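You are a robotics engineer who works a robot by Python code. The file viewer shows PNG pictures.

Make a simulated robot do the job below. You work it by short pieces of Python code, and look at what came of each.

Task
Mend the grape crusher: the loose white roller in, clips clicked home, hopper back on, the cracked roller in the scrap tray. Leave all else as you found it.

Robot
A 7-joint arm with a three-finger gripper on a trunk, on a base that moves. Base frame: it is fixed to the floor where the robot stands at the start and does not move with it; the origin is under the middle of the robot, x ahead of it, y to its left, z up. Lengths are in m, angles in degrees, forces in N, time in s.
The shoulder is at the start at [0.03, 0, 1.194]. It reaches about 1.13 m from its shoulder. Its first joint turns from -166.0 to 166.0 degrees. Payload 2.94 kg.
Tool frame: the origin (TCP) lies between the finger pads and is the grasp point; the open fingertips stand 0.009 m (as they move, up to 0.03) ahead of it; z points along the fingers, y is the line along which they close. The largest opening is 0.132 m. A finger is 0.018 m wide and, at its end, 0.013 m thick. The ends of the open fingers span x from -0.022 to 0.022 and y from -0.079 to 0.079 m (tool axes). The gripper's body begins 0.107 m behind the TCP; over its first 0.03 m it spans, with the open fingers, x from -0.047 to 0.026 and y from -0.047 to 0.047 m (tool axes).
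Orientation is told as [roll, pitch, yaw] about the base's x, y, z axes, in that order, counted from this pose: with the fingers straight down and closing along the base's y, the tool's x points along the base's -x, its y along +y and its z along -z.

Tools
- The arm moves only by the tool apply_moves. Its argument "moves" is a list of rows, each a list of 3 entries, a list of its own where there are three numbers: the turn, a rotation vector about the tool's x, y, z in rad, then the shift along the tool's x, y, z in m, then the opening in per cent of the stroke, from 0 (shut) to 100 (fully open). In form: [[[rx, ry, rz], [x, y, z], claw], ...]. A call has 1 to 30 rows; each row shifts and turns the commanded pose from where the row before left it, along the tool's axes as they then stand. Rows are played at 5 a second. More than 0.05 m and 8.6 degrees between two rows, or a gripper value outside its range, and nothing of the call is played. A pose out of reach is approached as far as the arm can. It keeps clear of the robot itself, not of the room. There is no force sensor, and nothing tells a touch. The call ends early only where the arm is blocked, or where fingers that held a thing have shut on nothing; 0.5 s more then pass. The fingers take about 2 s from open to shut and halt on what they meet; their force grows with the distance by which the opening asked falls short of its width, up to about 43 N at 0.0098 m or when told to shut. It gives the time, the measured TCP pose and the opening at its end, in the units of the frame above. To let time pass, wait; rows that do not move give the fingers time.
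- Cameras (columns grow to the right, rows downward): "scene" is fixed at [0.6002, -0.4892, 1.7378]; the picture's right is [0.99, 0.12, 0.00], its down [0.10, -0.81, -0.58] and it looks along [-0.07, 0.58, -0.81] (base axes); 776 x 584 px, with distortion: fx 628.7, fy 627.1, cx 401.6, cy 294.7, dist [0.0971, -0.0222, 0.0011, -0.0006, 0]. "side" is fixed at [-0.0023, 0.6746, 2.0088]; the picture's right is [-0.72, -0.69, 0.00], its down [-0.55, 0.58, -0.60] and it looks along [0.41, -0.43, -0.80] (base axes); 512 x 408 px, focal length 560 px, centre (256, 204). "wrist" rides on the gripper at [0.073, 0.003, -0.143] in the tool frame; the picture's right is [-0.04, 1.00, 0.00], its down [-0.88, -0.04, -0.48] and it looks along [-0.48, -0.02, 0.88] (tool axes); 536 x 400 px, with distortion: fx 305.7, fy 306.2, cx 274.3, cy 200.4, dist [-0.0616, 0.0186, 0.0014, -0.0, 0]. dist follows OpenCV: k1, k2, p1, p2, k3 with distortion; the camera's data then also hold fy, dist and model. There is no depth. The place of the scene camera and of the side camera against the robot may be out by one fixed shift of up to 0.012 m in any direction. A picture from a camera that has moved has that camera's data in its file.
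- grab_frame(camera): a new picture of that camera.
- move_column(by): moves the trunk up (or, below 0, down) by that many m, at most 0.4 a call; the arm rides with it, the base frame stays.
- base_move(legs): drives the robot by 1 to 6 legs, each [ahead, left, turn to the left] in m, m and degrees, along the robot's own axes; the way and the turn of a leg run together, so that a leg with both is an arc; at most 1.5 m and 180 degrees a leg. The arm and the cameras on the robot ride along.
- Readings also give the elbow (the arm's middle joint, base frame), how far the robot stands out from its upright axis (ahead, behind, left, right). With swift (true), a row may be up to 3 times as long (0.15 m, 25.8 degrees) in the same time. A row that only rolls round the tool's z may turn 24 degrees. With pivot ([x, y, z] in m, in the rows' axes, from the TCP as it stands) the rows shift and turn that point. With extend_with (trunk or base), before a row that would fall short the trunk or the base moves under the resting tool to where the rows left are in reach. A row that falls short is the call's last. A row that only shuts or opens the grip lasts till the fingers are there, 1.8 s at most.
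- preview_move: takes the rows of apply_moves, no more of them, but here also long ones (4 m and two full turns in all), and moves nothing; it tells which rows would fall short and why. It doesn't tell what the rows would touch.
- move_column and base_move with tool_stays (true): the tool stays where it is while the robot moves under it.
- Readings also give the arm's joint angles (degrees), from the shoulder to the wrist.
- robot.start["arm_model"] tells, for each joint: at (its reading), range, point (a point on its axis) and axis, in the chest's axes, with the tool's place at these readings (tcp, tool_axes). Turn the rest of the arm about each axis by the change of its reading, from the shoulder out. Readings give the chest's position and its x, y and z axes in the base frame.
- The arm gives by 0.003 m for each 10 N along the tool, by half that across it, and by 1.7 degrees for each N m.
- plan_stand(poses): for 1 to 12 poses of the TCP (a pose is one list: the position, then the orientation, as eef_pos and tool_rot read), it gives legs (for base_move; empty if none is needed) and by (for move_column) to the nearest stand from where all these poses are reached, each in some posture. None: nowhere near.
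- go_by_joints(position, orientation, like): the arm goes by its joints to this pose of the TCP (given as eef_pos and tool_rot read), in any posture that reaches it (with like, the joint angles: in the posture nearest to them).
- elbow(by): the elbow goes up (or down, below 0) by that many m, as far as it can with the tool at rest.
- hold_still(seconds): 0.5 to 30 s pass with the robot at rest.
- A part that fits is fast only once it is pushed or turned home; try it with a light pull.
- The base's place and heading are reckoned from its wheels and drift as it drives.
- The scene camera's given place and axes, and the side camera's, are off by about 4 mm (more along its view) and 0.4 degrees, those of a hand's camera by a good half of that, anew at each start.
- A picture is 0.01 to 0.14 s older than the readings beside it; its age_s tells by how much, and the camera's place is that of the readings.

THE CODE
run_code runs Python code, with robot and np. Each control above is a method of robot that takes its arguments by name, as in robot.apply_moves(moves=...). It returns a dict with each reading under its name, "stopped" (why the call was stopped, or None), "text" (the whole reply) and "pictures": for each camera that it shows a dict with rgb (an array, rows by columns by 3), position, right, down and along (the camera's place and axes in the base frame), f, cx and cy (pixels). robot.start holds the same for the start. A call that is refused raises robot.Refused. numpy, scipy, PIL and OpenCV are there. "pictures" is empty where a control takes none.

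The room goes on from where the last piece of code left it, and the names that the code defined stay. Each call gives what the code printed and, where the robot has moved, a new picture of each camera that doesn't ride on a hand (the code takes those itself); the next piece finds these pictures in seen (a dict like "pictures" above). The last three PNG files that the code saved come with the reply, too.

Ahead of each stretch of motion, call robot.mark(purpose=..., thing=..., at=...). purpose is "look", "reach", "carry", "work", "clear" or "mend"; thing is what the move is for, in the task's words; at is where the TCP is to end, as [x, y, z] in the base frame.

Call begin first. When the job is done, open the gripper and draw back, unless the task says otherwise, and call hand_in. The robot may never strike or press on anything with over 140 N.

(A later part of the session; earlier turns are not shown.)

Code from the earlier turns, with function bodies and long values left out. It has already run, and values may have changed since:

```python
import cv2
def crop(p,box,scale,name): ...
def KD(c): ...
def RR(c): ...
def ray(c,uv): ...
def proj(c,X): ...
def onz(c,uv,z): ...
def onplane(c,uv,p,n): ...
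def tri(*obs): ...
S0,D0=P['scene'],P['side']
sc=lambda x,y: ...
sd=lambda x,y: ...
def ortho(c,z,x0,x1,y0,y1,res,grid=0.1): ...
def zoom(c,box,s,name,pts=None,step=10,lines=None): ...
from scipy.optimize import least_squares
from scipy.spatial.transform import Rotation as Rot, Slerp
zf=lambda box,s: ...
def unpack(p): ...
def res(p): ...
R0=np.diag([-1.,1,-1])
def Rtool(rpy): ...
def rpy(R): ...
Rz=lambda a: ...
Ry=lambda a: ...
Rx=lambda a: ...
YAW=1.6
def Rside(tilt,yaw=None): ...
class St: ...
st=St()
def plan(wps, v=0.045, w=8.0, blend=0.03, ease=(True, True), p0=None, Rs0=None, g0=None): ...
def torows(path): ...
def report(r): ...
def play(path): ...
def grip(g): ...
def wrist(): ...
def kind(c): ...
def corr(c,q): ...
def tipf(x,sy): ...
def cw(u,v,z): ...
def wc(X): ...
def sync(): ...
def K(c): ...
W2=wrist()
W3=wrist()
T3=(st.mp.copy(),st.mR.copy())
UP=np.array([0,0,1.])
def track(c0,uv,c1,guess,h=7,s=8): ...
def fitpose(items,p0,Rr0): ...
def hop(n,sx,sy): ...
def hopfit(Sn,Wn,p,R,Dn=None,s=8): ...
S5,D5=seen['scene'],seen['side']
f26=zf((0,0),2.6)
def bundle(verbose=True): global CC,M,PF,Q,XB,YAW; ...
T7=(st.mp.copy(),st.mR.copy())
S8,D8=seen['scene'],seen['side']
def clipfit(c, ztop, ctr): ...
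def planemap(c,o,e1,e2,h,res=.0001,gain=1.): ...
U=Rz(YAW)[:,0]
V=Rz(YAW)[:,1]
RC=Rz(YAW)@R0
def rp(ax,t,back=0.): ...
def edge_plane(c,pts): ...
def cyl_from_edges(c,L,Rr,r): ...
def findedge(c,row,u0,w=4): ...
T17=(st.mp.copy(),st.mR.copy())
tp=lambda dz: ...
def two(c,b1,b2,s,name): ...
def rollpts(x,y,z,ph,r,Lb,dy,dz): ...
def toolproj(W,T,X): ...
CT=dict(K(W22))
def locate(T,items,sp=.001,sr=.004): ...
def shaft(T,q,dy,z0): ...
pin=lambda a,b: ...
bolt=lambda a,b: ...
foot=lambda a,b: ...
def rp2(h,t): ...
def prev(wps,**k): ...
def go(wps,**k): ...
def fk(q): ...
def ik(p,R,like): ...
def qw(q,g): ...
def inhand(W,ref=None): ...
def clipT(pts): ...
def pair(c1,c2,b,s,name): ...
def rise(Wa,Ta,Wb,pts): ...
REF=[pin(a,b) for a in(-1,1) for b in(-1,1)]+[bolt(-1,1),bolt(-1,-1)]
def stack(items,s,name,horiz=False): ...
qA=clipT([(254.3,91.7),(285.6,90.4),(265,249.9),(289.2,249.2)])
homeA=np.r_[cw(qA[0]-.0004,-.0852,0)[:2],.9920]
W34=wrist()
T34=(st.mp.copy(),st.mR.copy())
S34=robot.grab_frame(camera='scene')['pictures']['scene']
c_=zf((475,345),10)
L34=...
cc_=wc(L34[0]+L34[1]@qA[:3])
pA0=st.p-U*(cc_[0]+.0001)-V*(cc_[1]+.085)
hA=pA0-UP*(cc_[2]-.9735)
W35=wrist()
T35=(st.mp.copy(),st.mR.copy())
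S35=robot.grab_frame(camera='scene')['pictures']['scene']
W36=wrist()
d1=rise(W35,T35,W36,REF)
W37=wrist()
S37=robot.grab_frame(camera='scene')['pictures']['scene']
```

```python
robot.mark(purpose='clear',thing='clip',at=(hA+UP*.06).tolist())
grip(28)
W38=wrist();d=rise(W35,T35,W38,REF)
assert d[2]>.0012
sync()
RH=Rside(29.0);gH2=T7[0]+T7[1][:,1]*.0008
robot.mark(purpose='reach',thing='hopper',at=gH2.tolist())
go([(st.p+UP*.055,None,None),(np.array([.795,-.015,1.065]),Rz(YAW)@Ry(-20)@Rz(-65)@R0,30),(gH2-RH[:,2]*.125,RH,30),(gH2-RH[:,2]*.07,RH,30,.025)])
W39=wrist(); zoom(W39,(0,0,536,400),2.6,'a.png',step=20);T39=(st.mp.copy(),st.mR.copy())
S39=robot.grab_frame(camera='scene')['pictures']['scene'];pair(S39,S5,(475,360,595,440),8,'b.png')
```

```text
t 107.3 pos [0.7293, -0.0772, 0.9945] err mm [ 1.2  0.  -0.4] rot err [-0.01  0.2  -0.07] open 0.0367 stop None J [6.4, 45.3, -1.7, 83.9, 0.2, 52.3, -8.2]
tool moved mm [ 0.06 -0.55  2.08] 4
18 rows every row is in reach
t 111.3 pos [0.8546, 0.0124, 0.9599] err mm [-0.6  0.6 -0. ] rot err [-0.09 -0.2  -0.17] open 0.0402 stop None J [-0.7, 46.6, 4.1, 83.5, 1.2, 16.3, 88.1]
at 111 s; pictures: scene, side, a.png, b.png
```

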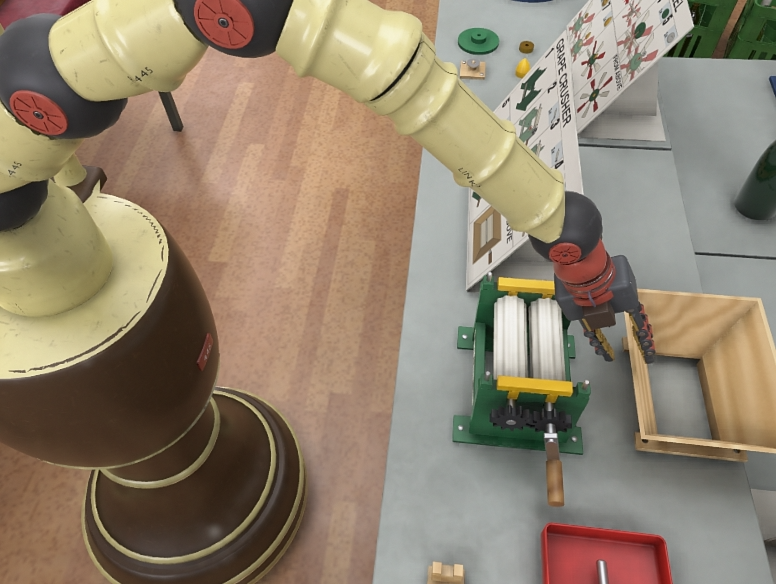

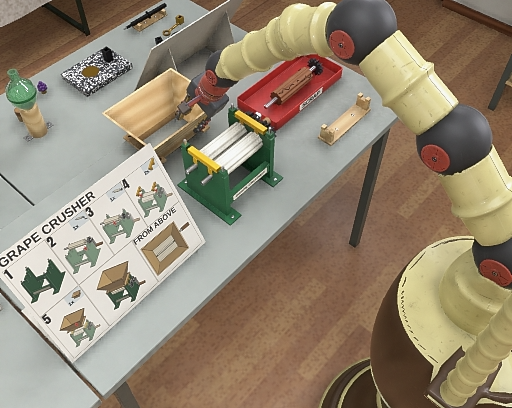

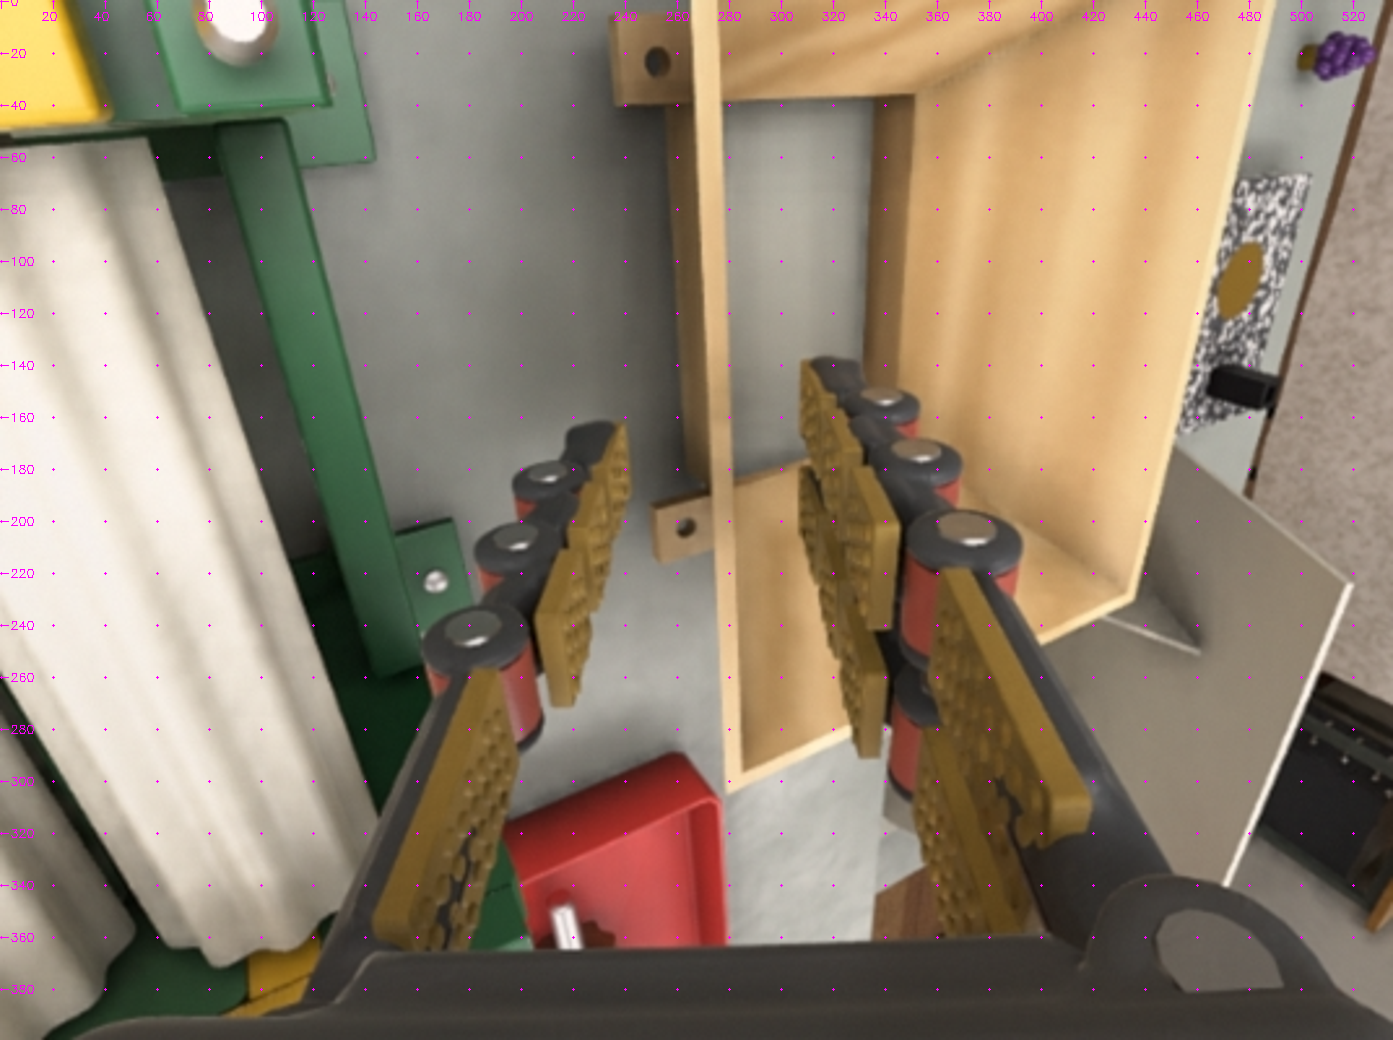

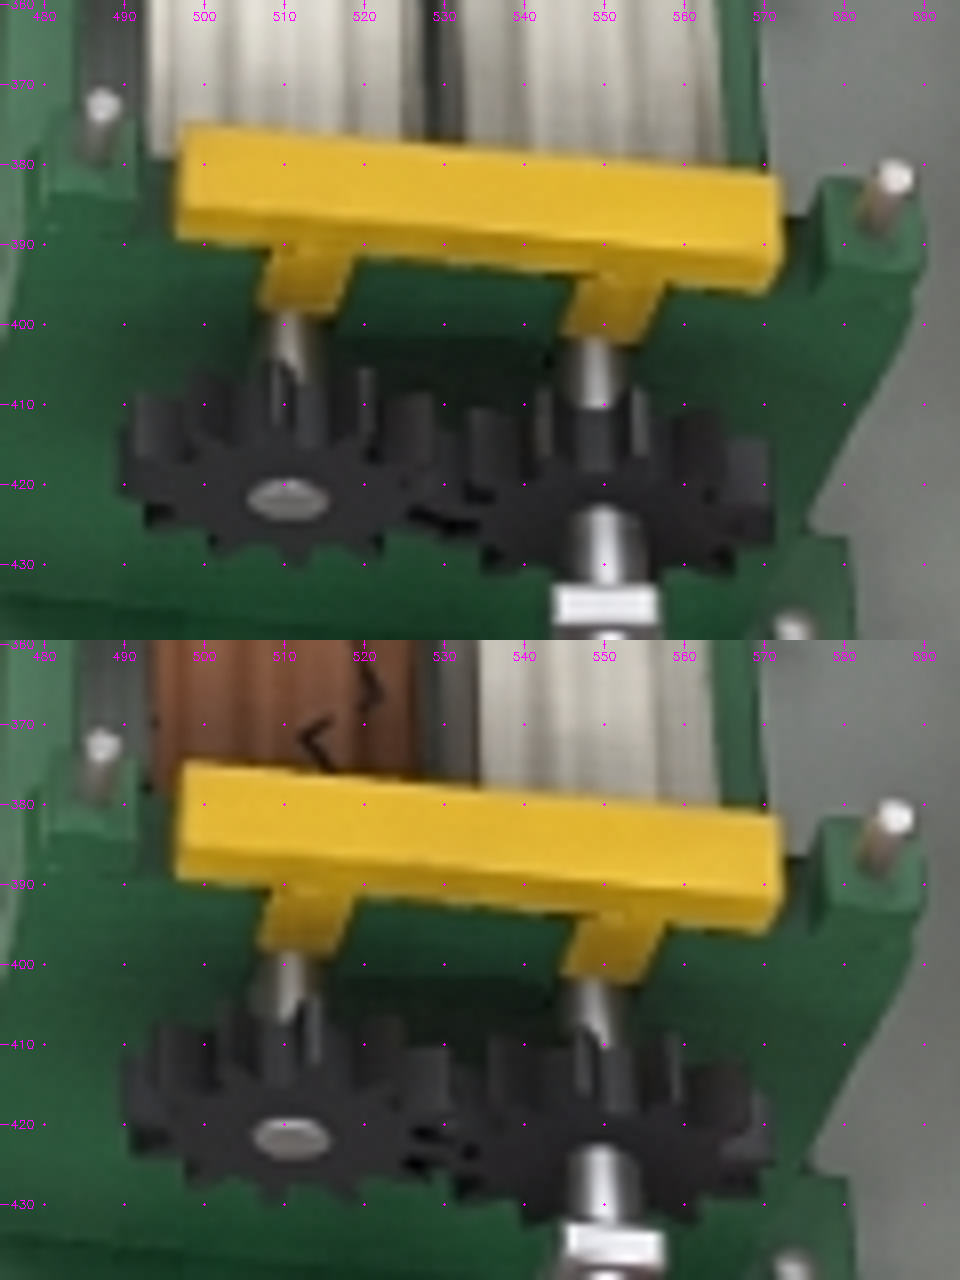

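```python
sync()
go([(gH2,RH,22,.025)]);grip(0)
W40=wrist();T40=(st.mp.copy(),st.mR.copy())
assert .003<st.last['opening']<.008
RH3=Rside(30.7);seatH=T3[0].copy()
robot.mark(purpose='carry',thing='hopper',at=seatH.tolist())
go([(gH2+UP*.02,RH3,None,.015),(np.r_[gH2[:2],seatH[2]+.06],None,None),(seatH+UP*.068,None,None,.04),(seatH+UP*.032,None,None,.012)],blend=.04)
W41=wrist(); zoom(W41,(0,0,536,400),2.6,'a.png',step=20);T41=(st.mp.copy(),st.mR.copy())
S41=robot.grab_frame(camera='scene')['pictures']['scene'];zoom(S41,(455,340,660,420),7,'b.png')
D41=robot.grab_frame(camera='side')['pictures']['side'];zoom(D41,(170,105,290,185),12,'c.png')
```

```text
5 rows every row is in reach
t 112.9 pos [0.8906, 0.015, 0.8991] err mm [1.5 2.3 0.4] rot err [-0.2  -0.11  0.33] open 0.0288 stop None J [-0.7, 55.5, 4.1, 75.0, 1.8, 16.0, 87.2]
t 114.2 pos [0.8904, 0.0146, 0.8995] err mm [1.3 1.9 0.8] rot err [-0.1  -0.1   0.13] open 0.0052 stop None J [-0.7, 55.4, 4.1, 75.1, 1.6, 16.0, 87.5]
17 rows every row is in reach
t 118.1 pos [0.636, 0.0053, 1.09] err mm [-1.6 -0.4  1.3] rot err [0.1  0.1  0.23] open 0.0052 stop None J [0.1, 10.1, 11.9, 116.8, 6.1, 10.4, 82.4]
at 118 s; pictures: scene, side, a.png, b.png, c.png
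```

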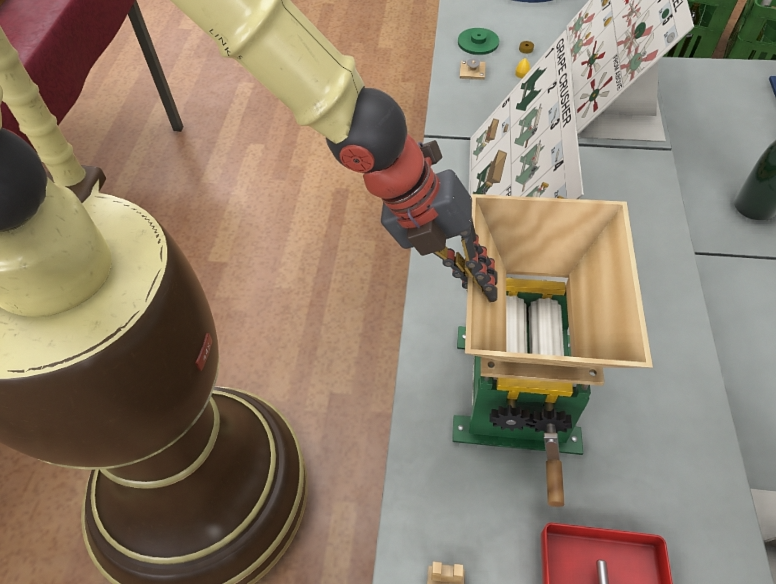

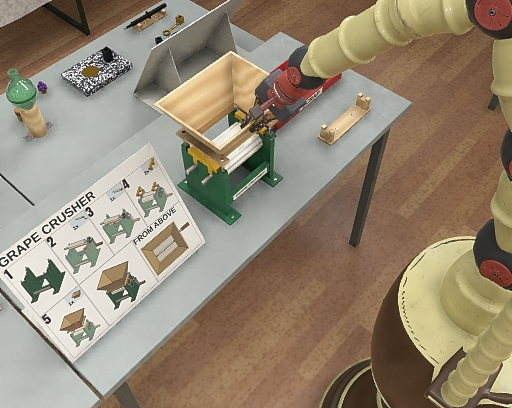

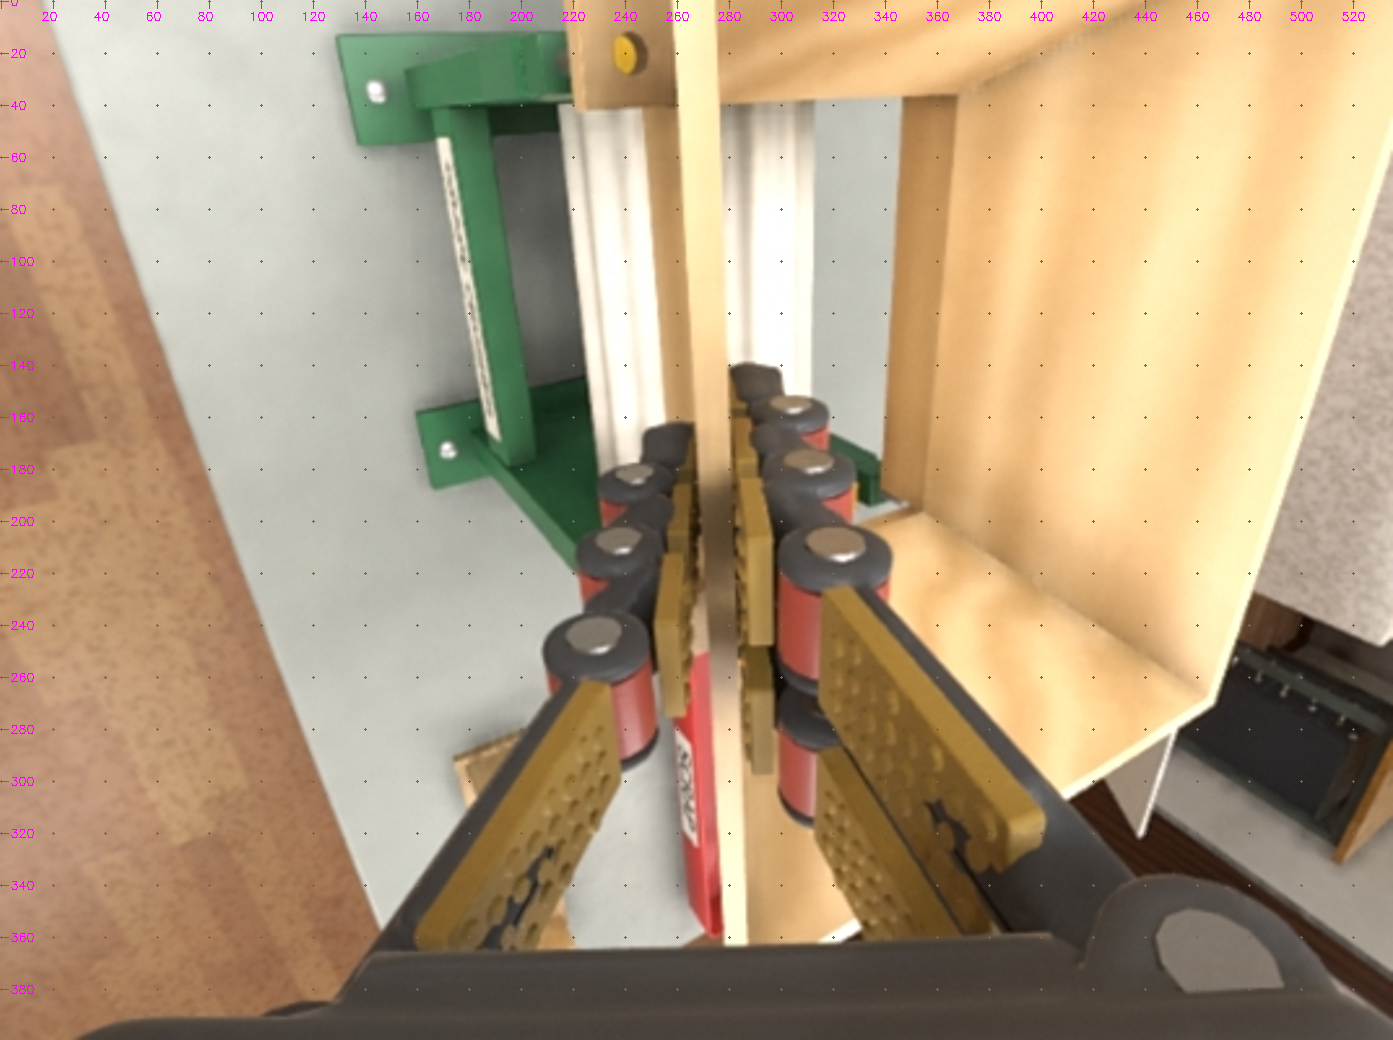

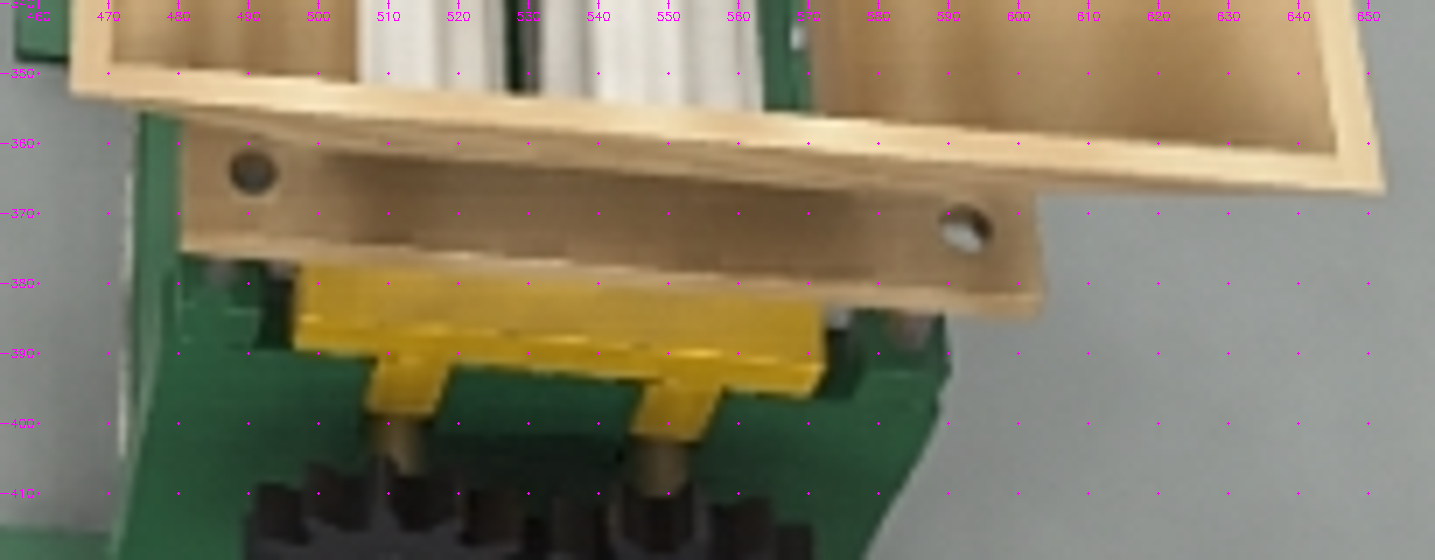

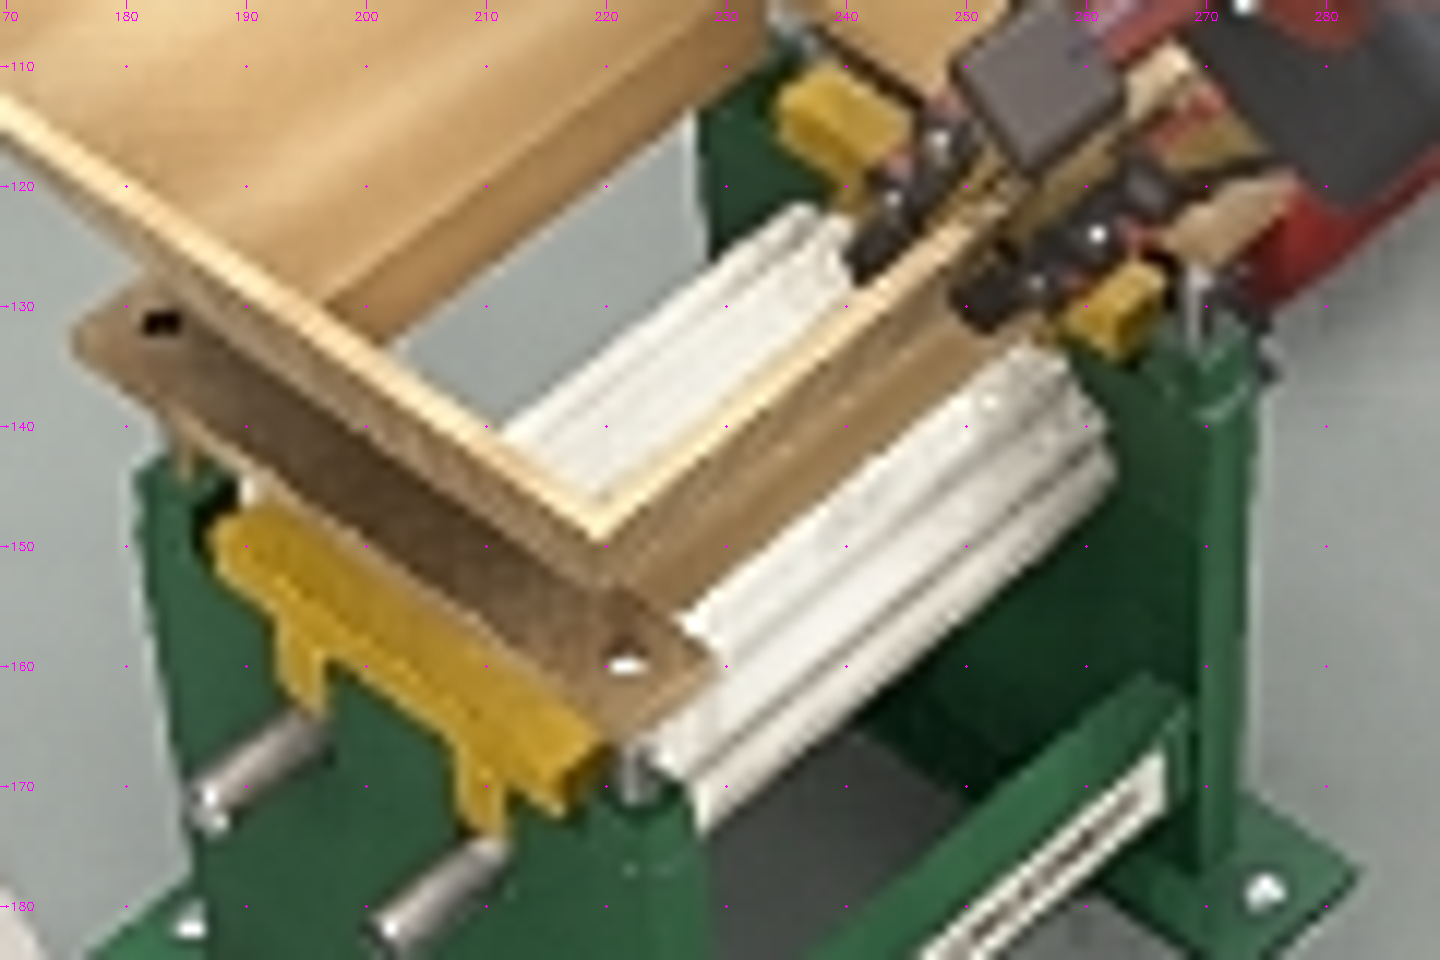

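```python
def camat(T):
    c=dict(CT);c['position']=T[0]+T[1]@CT['position']
    for k in('right','down','along'):c[k]=T[1]@CT[k]
    return c
def edgeobs(c,k,p,R,segs,w=3.):
    im=cv2.GaussianBlur(c['rgb'].astype(np.float32),(0,0),.5);out=[]
    for a,b in segs:
        for t in np.linspace(0,1,7):
            X=np.array(a)+(np.array(b)-np.array(a))*t;d=np.array(b)-np.array(a)
            q=proj(k,p+R@X)[0];tq=proj(k,p+R@(X+d*.01))[0]-q;tq/=np.linalg.norm(tq);n=np.array([-tq[1],tq[0]])
            s=np.arange(-w,w+.01,.1);G=q+s[:,None,None]*n+np.arange(-2,2.1,1)[None,:,None]*tq
            pr=cv2.remap(im,G[...,0].astype(np.float32),G[...,1].astype(np.float32),cv2.INTER_CUBIC).mean(1)
            g=np.linalg.norm(pr[8:]-pr[:-8],axis=1);i=g.argmax()
            out.append((X,q+n*s[i+4],n,s[i+4],g[i] if 0<i<len(g)-1 else 0))
    return out
ra,rb,rz=M['rim']-[0,0,.97]
segS=[((ra,-.11,rz),(ra,.11,rz)),((.07,rb,rz),(.095,rb,rz)),((-.09,rb,rz),(.03,rb,rz)),((.06,-rb,rz),(.1,-rb,rz)),((-ra,-.075,rz),(-ra,-.04,rz)),((.078,-.097,.005),(.078,-.085,.005)),((-.0448,-.0,.012),(-.0448,.06,.012))]
segD=[((ra,0,rz),(ra,.12,rz)),((.06,rb,rz),(.1,rb,rz)),((-.09,rb,rz),(.02,rb,rz)),((.03,-rb,rz),(.095,-rb,rz)),((.0448,-.04,-.0115),(.0448,.02,-.0115))]
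segW=[((ra,-.1,rz),(ra,.03,rz)),((.0448,-.04,-.0115),(.0448,.06,-.0115)),((-.03,.0728,.009),(.03,.0728,.009)),((-.078,.076,.004),(-.078,.09,.004))]
L3=locate(T3,[(bolt(-1,1),f26(413,87)),(bolt(-1,-1),f26(484,466)),(foot(-1,1),f26(375,28)),(pin(-1,1),f26(652,52))])
L41=locate(T41,[(bolt(-1,1),f26(376,92)),(bolt(-1,-1),f26(448,450)),(foot(-1,1),f26(337,35)),(pin(1,-1),f26(905,503))])
def hopfit2(cams,p,R):
    refs=[(S0,K(S0),segS,1.),(D0,K(D0),segD,1.),(W3,camat(L3),segW,.4)]
    ro=[edgeobs(c,k,cw(0,0,.97),Rz(YAW),sg,2.5) for c,k,sg,_ in refs]
    for w in(4,3,2.5,2.5):
        it=[]
        for (c,k),(c0,k0,sg,wt),r0 in zip(cams,refs,ro):
            for a,b in zip(edgeobs(c,k,p,R,sg,w),r0):
                if a[4]>12 and b[4]>12: it.append((k,a[0],a[1]-a[2]*b[3],a[2],wt))
        f=lambda x:np.array([wt*n@(proj(k,p+x[:3]+Rot.from_rotvec(x[3:]).as_matrix()@R@X)[0]-q) for k,X,q,n,wt in it])
        s=least_squares(f,np.zeros(6),loss='cauchy',f_scale=.4 if w<3.5 else 1,x_scale=.01);p=p+s.x[:3];R=Rot.from_rotvec(s.x[3:]).as_matrix()@R
    print(len(it),'edges, median resid',np.median(np.abs(s.fun)),'centre mm',(wc(p)-[0,0,.97])*1e3,'tilt',np.degrees(Rot.from_matrix(Rz(-YAW)@R).as_rotvec()))
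    return p,R
b_=zf((455,340),7);c_=zf((170,105),12)
hole=lambda a,b:np.array([a*.065,b*.085,.0105])
hp,hR=fitpose([(hop('rim',-1,-1),S41,b_(69,92)),(hop('rim',1,-1),S41,b_(1385,193)),(hop('rin',-1,-1),S41,b_(110,62)),(hop('rin',1,-1),S41,b_(1338,154)),(hole(-1,-1),S41,b_(253,172)),(hole(1,-1),S41,b_(966,228)),(hop('fl',-1,-1),S41,b_(180,253)),(hop('fl',1,-1),S41,b_(1040,317)),(hop('rim',-1,1),D41,c_(598,542)),(hole(1,1),D41,c_(163,323)),(hole(-1,1),D41,c_(625,660))],cw(0,0,1.003),Rz(YAW))
print(wc(hp),np.degrees(Rot.from_matrix(Rz(-YAW)@hR).as_rotvec()))
hp,hR=hopfit2([(S41,K(S41)),(D41,K(D41)),(W41,camat(L41))],hp,hR)
hopfit2([(S41,K(S41)),(D41,K(D41))],hp,hR)
for a in(-1,1):
    for b in(-1,1): print(a,b,(wc(hp+hR@np.array([a*.065,b*.085,.004]))-[a*.065,b*.085,.974])*1e3)
print('pin dia',np.linalg.norm(onplane(camat(T17),(345,27),pin(-1,1),U)-onplane(camat(T17),(345,54.5),pin(-1,1),U)))
print('hole dia',np.linalg.norm(onz(camat(L41),f26(629,31),hp[2]+.0105)-onz(camat(L41),f26(630,73),hp[2]+.0105)))
```

```text
locate d [-0.5  0.4 -0.2] [-0.01 -0.05  0.18] res 1.4
locate d [1.1 0.4 0. ] [-0.12 -0.14  0.21] res 1.1
resid [-0.   0.2  0.1 -0.1 -0.2 -0.  -0.  -0.1  0.1  0.4  0.   0.2 -0.  -0.5
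 -0.2  0.1 -0.1 -0.1 -0.2  0.4  0.  -0.4]
[0.0015 0.0003 1.0039] [ 0.1866 -0.9647  0.2117]
96 edges, median resid 0.14077060249866913 centre mm [ 1.4958  0.2202 33.8283] tilt [ 0.2129 -0.8439  0.2314]
78 edges, median resid 0.09810104419425301 centre mm [ 1.2718 -0.0944 33.9484] tilt [ 0.137  -0.7633  0.3105]
-1 -1 [ 1.7901 -0.0542 32.5566]
-1 1 [ 1.0989 -0.0568 33.1833]
1 -1 [ 1.7749  0.4673 34.4723]
1 1 [ 1.0837  0.4647 35.0989]
pin dia 0.0074680437557798724
hole dia 0.009128237205492966
at 118 s; pictures: none, as the robot has not moved
```

```python
def hopmove(hp,hR,h):
    E=Rz(YAW)@hR.T;tgt=cw(0,0,.97+h)
    return st.p+(tgt+E@(st.mp-hp)-st.mp),E@st.R
def hoplook(h):
    W=wrist();T=(st.mp.copy(),st.mR.copy());S=robot.grab_frame(camera='scene')['pictures']['scene'];D=robot.grab_frame(camera='side')['pictures']['side']
    it=[]
    for X in[bolt(-1,1),bolt(-1,-1),foot(-1,1),cw(-.0735,.077,.866)]:
        uv,m=track(W3,proj(camat(L3),X)[0],W,proj(camat(T),X)[0],h=6,s=4);it.append((X,uv))
    L=locate(T,it)
    p,R=hopfit2([(S,K(S)),(D,K(D)),(W,camat(L))],cw(0,0,.97+h),Rz(YAW));hopfit2([(S,K(S)),(D,K(D))],p,R)
    for a in(-1,1):
        for b in(-1,1): print(a,b,np.round((wc(p+R@np.array([a*.065,b*.085,.004]))-[a*.065,b*.085,.974])*1e3,1))
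    zoom(W,(0,0,536,400),2,'a.png',step=20);zoom(S,(455,340,660,420),7,'b.png');zoom(D,(170,105,290,185),12,'c.png')
    return p,R
go([(*hopmove(hp,hR,.021),None,.006)])
hp,hR=hoplook(.021)
```

```text
3 rows every row is in reach
t 119.2 pos [0.6368, 0.0048, 1.0766] err mm [-0.6 -1.4 -0.6] rot err [0.21 0.06 0.36] open 0.0052 stop None J [0.0, 11.2, 12.3, 116.5, 5.7, 10.0, 82.8]
locate d [0.1 0.6 0.1] [ 0.08 -0.05  0.1 ] res 0.6
100 edges, median resid 0.09145183752759828 centre mm [ 0.1293  0.4007 21.0859] tilt [0.0347 0.0266 0.2227]
79 edges, median resid 0.09113024786229096 centre mm [ 0.1132  0.68   21.0336] tilt [0.1119 0.062  0.2207]
-1 -1 [ 0.5  0.1 21.1]
-1 1 [-0.2  0.1 21.2]
1 -1 [ 0.5  0.7 21. ]
1 1 [-0.2  0.7 21.1]
at 119 s; pictures: scene, side, a.png, b.png, c.png
```

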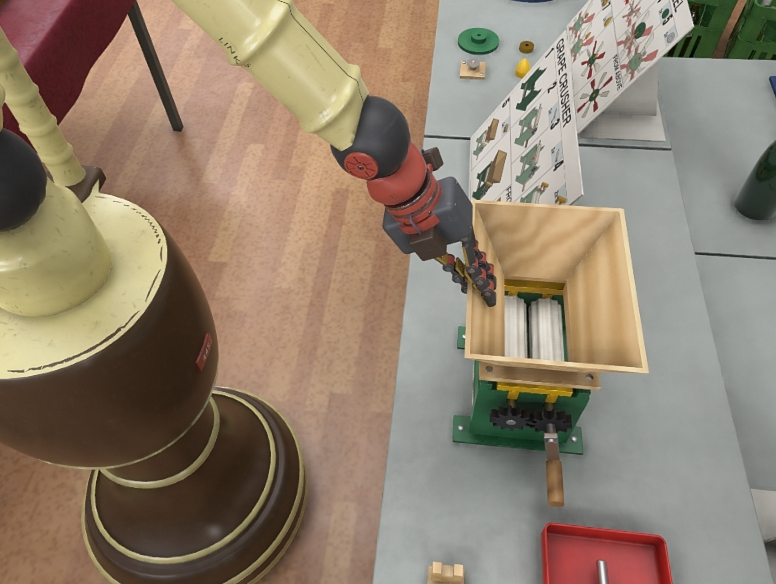

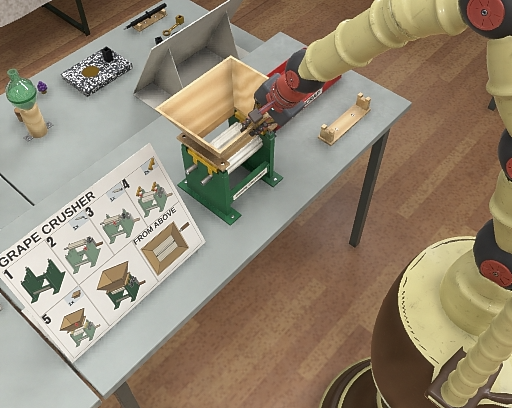

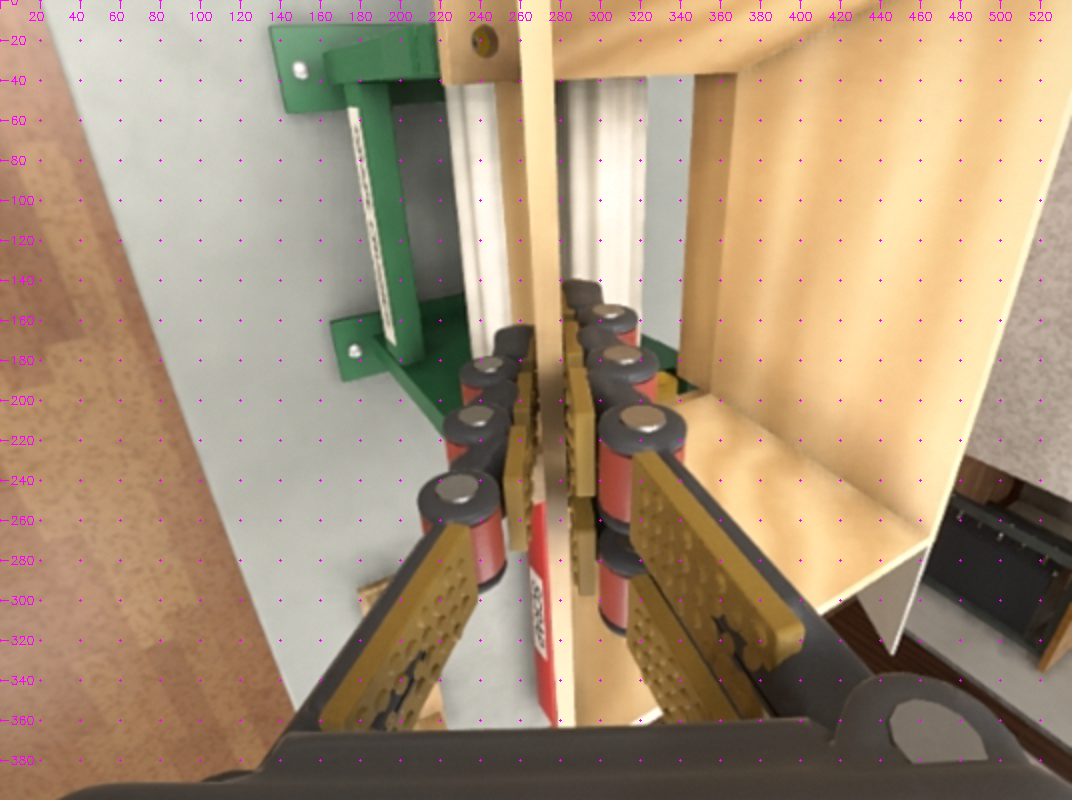

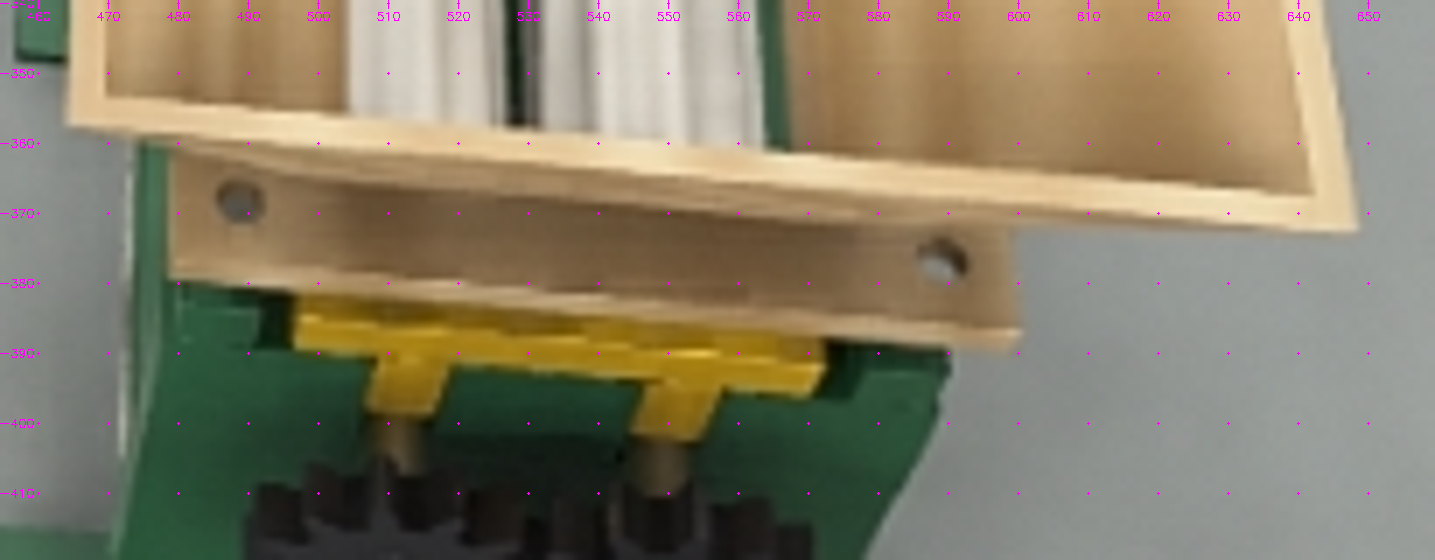

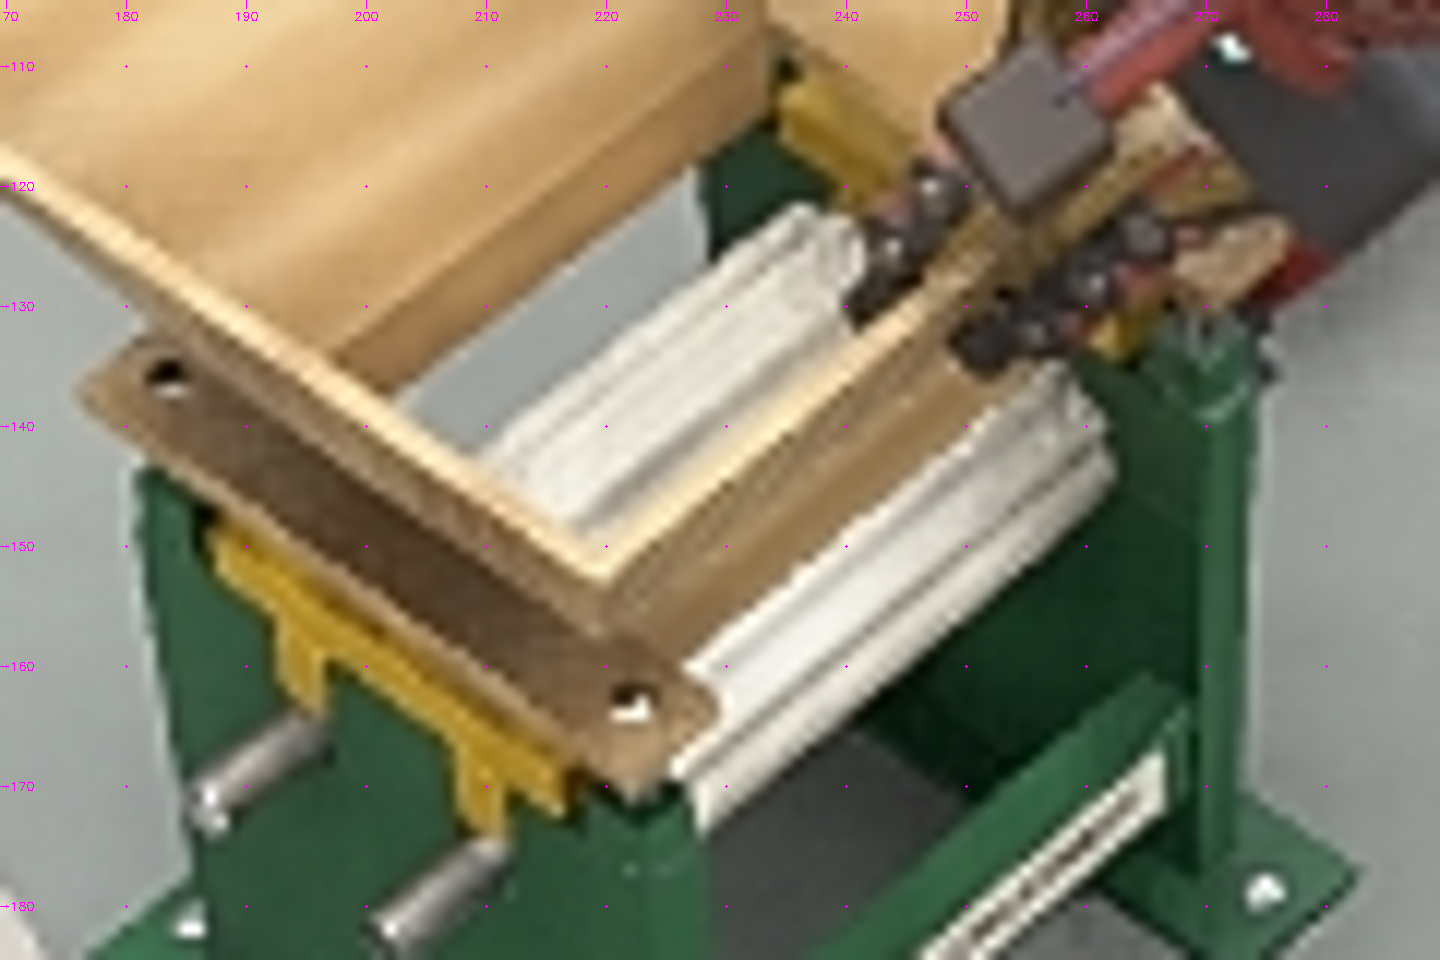

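```python
p1,R1=hopmove(hp,hR,.017)
go([(p1,R1,None,.004),(p1-UP*.018,R1,None,.005)],blend=0)
hp,hR=hoplook(0.001)
```

```text
5 rows every row is in reach
t 120.7 pos [0.6369, 0.0063, 1.058] err mm [-0.3  0.1  2.9] rot err [0.15 0.09 0.08] open 0.0052 stop None J [-0.4, 12.8, 13.3, 116.7, 2.9, 7.1, 86.4]
locate d [-0.1  0.2 -0.8] [ 0.05 -0.02  0.02] res 0.9
99 edges, median resid 0.11049520636264883 centre mm [0.0777 0.2501 0.4892] tilt [-0.1565 -0.0819 -0.4801]
75 edges, median resid 0.07292807957670684 centre mm [-0.0816  0.5412  0.3153] tilt [-0.0753  0.0035 -0.4302]
-1 -1 [-0.6  0.8  0.6]
-1 1 [0.8 0.8 0.2]
1 -1 [-0.6 -0.3  0.8]
1 1 [ 0.8 -0.3  0.4]
at 121 s; pictures: scene, side, a.png, b.png, c.png
```

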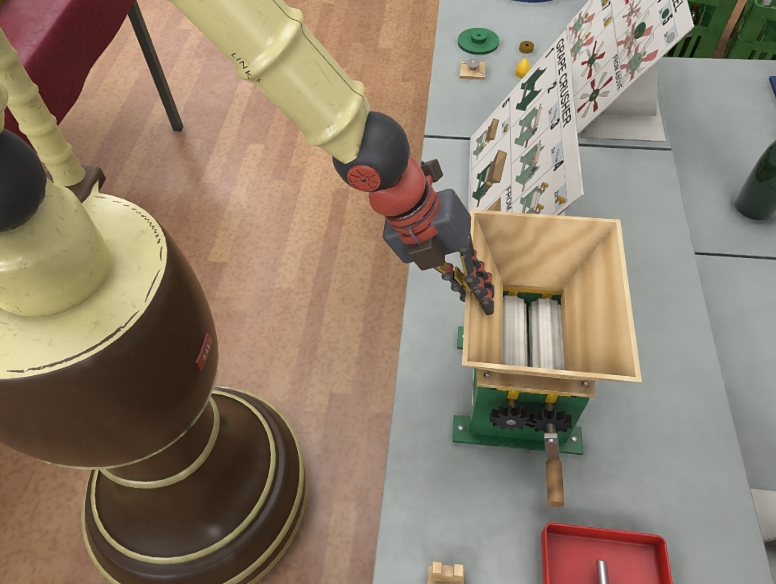

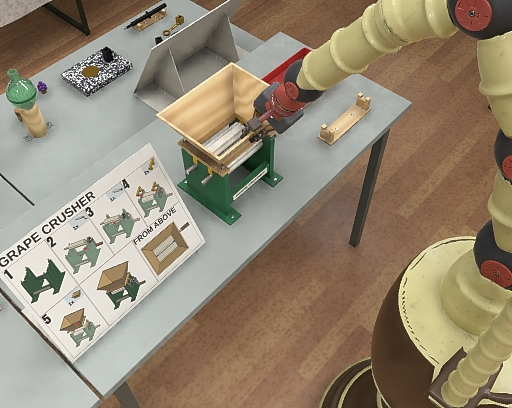

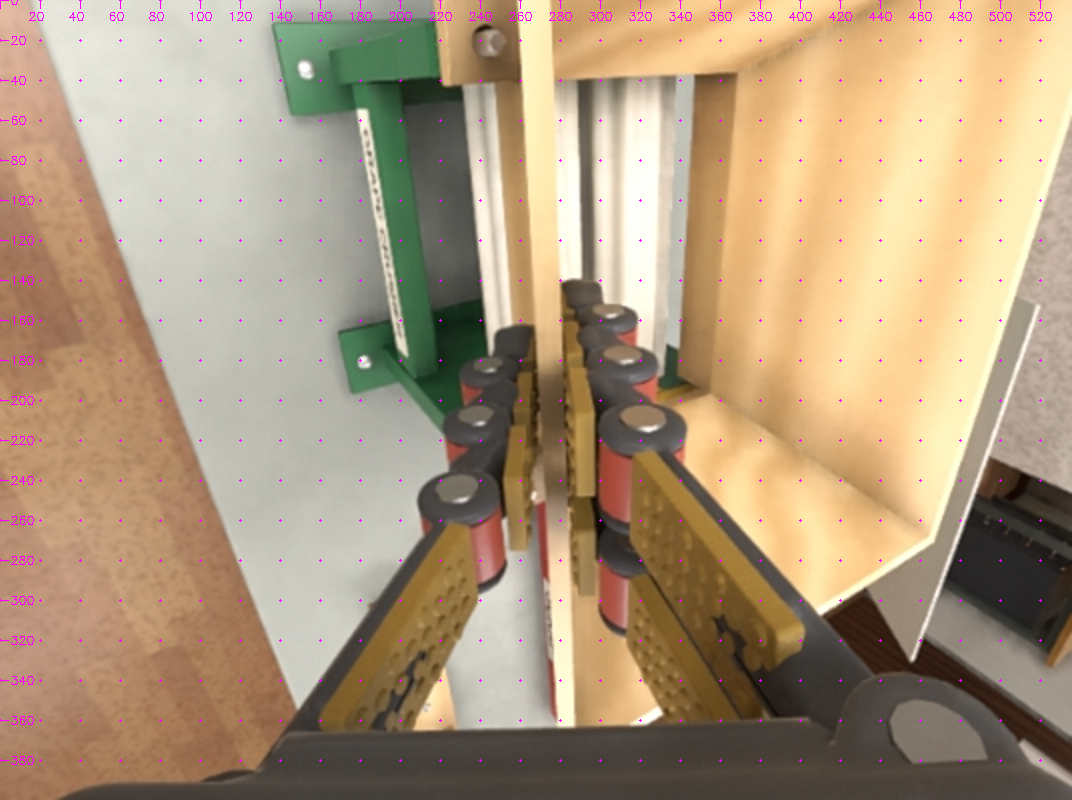

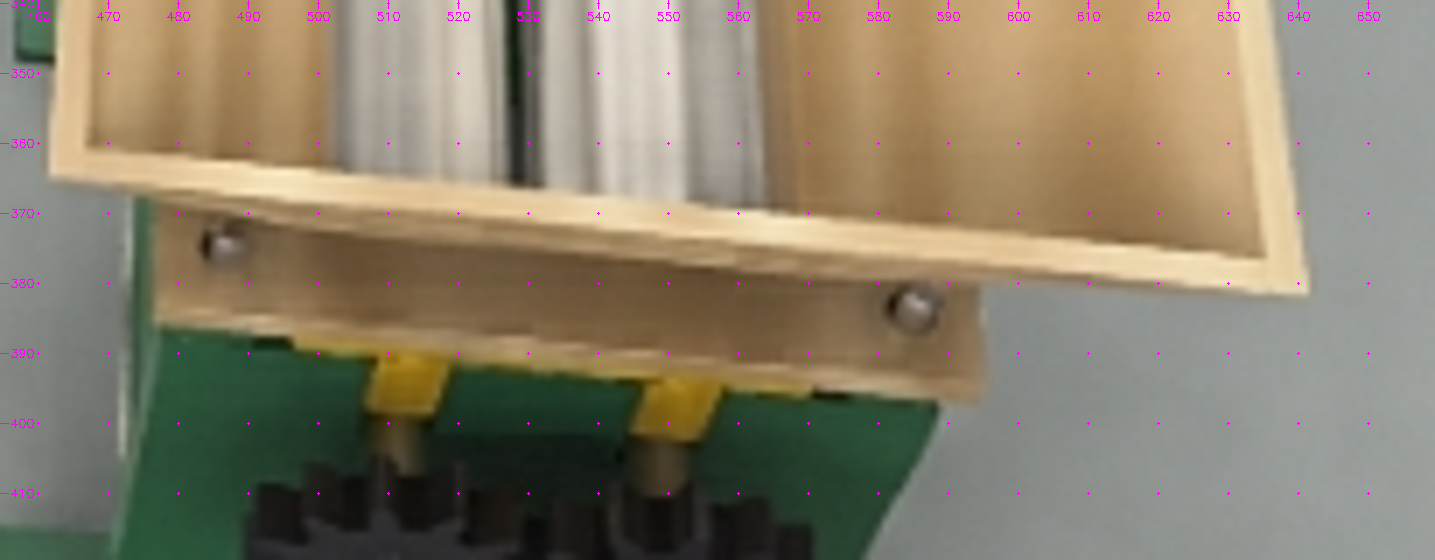

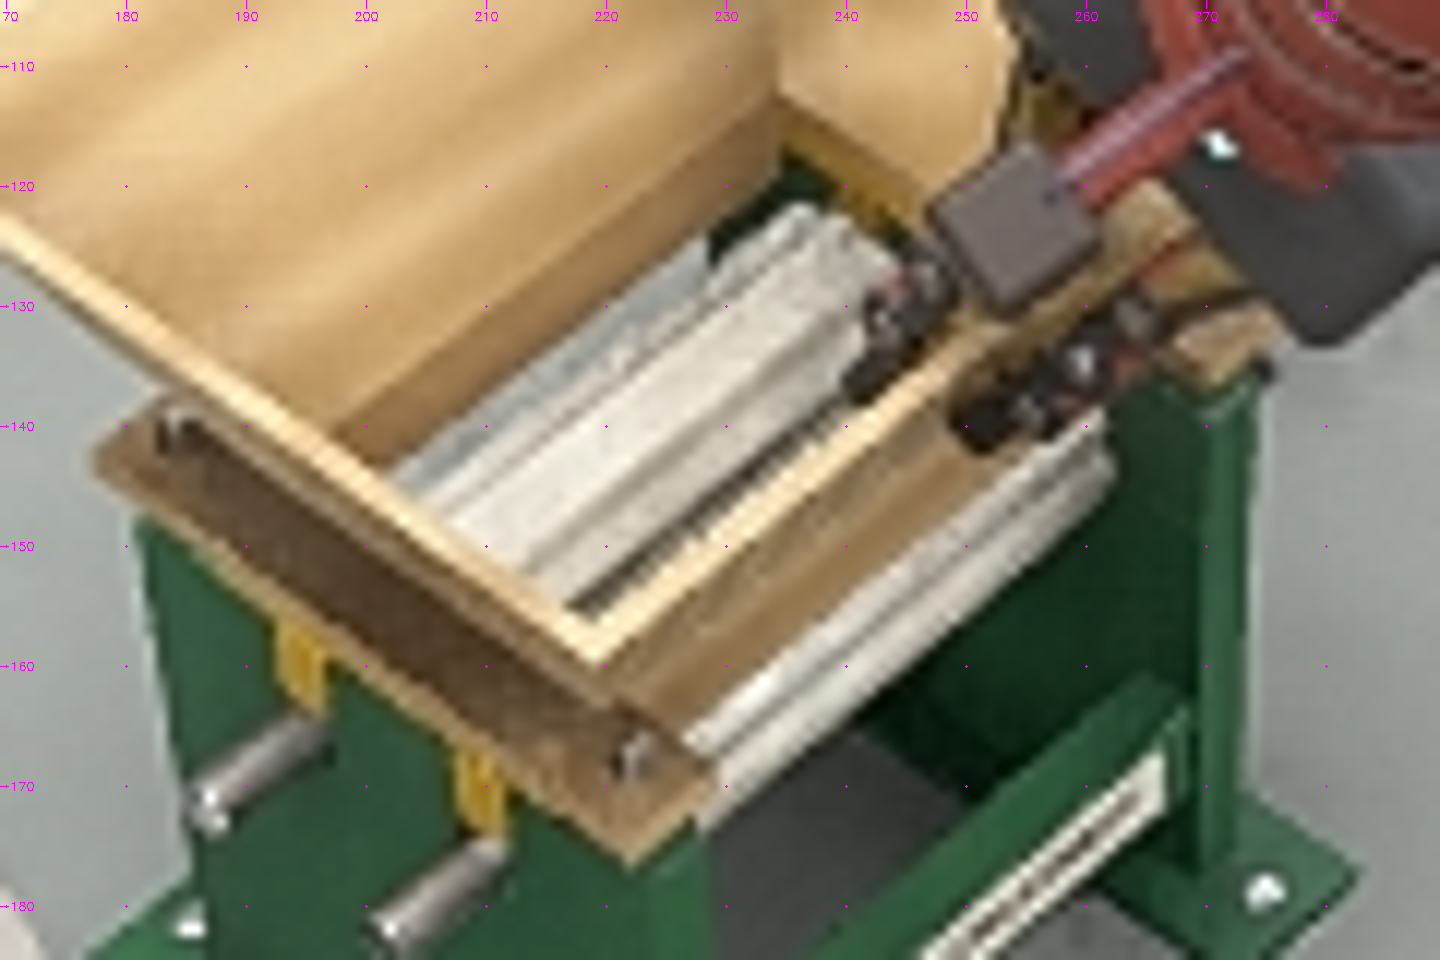

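```python
def prof(W,row,a,b):
    seg=W['rgb'][row-3:row+4,a:b].astype(float).mean(0);g=np.linalg.norm(np.diff(seg,axis=0),axis=1);i=g.argmax();lo,hi=max(i-2,0),i+3
    return round(a+.5+np.sum(np.arange(len(g))[lo:hi]*g[lo:hi])/g[lo:hi].sum(),2)
for nm,row,a,b in[('wall outer',60,253,263),('wall inner',60,270,280),('wall outer far',340,270,281),('flange',30,217,226),('far rim',100,495,520),('roller edge',100,234,244),('foot',30,140,151),('plate',30,166,176)]:
    print(nm,prof(W2,row,a,b),prof(W3,row,a,b))
for q in[(371,37),(469,273),(158,34),(186,179),(525,157)]: print(q,track(W2,q,W3,q))
```

```text
wall outer 259.24 258.18
wall inner 274.9 274.33
wall outer far 275.14 274.66
flange 222.22 221.69
far rim 496.45 496.41
roller edge 240.56 240.38
foot 145.42 145.69
plate 170.36 170.7
(371, 37) (array([370.75,  36.5 ]), 0.9968070983886719)
(469, 273) (array([469.  , 272.75]), 0.9947797656059265)
(158, 34) (array([158.5,  33.5]), 0.9963955283164978)
(186, 179) (array([186.25, 178.5 ]), 0.9958022832870483)
(525, 157) (array([525.5, 157. ]), 0.9876298904418945)
at 121 s; pictures: none, as the robot has not moved
```

```python
end=st.p-st.R[:,2]*.10+np.array([-.025,0,.075])
robot.mark(purpose='clear',thing='hopper',at=end.tolist())
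grip(35)
go([(st.p-st.R[:,2]*.10,None,55),(end,Rside(25),85)])
SF=robot.grab_frame(camera='scene')['pictures']['scene'];DF=robot.grab_frame(camera='side')['pictures']['side'];WF=wrist()
hopfit2([(SF,K(SF)),(DF,K(DF))],cw(0,0,.97),Rz(YAW))
stack([(SF,(440,200,660,520)),(S0,(440,200,660,520))],3.3,'a.png',horiz=True)
stack([(DF,(140,30,400,240)),(D0,(140,30,400,240))],3.3,'b.png')
zoom(WF,(0,0,536,400),2.4,'c.png',step=40)
```

```text
t 121.8 pos [0.6365, 0.0057, 1.0561] err mm [-0.7 -0.5  1. ] rot err [0.05 0.08 0.08] open 0.0461 stop None J [-0.4, 13.0, 13.3, 116.6, 2.5, 7.1, 86.7]
7 rows every row is in reach
t 124.2 pos [0.5621, 0.0029, 1.2182] err mm [-0.3 -2.7  1.4] rot err [-0.2  -0.01  0.13] open 0.1122 stop None J [0.0, -2.7, 5.0, 118.8, 1.1, 33.8, 87.5]
76 edges, median resid 0.08220717655177508 centre mm [-0.2776  0.6806 -0.0042] tilt [ 0.0052  0.0148 -0.3661]
at 124 s; pictures: scene, side, a.png, b.png, c.png
```

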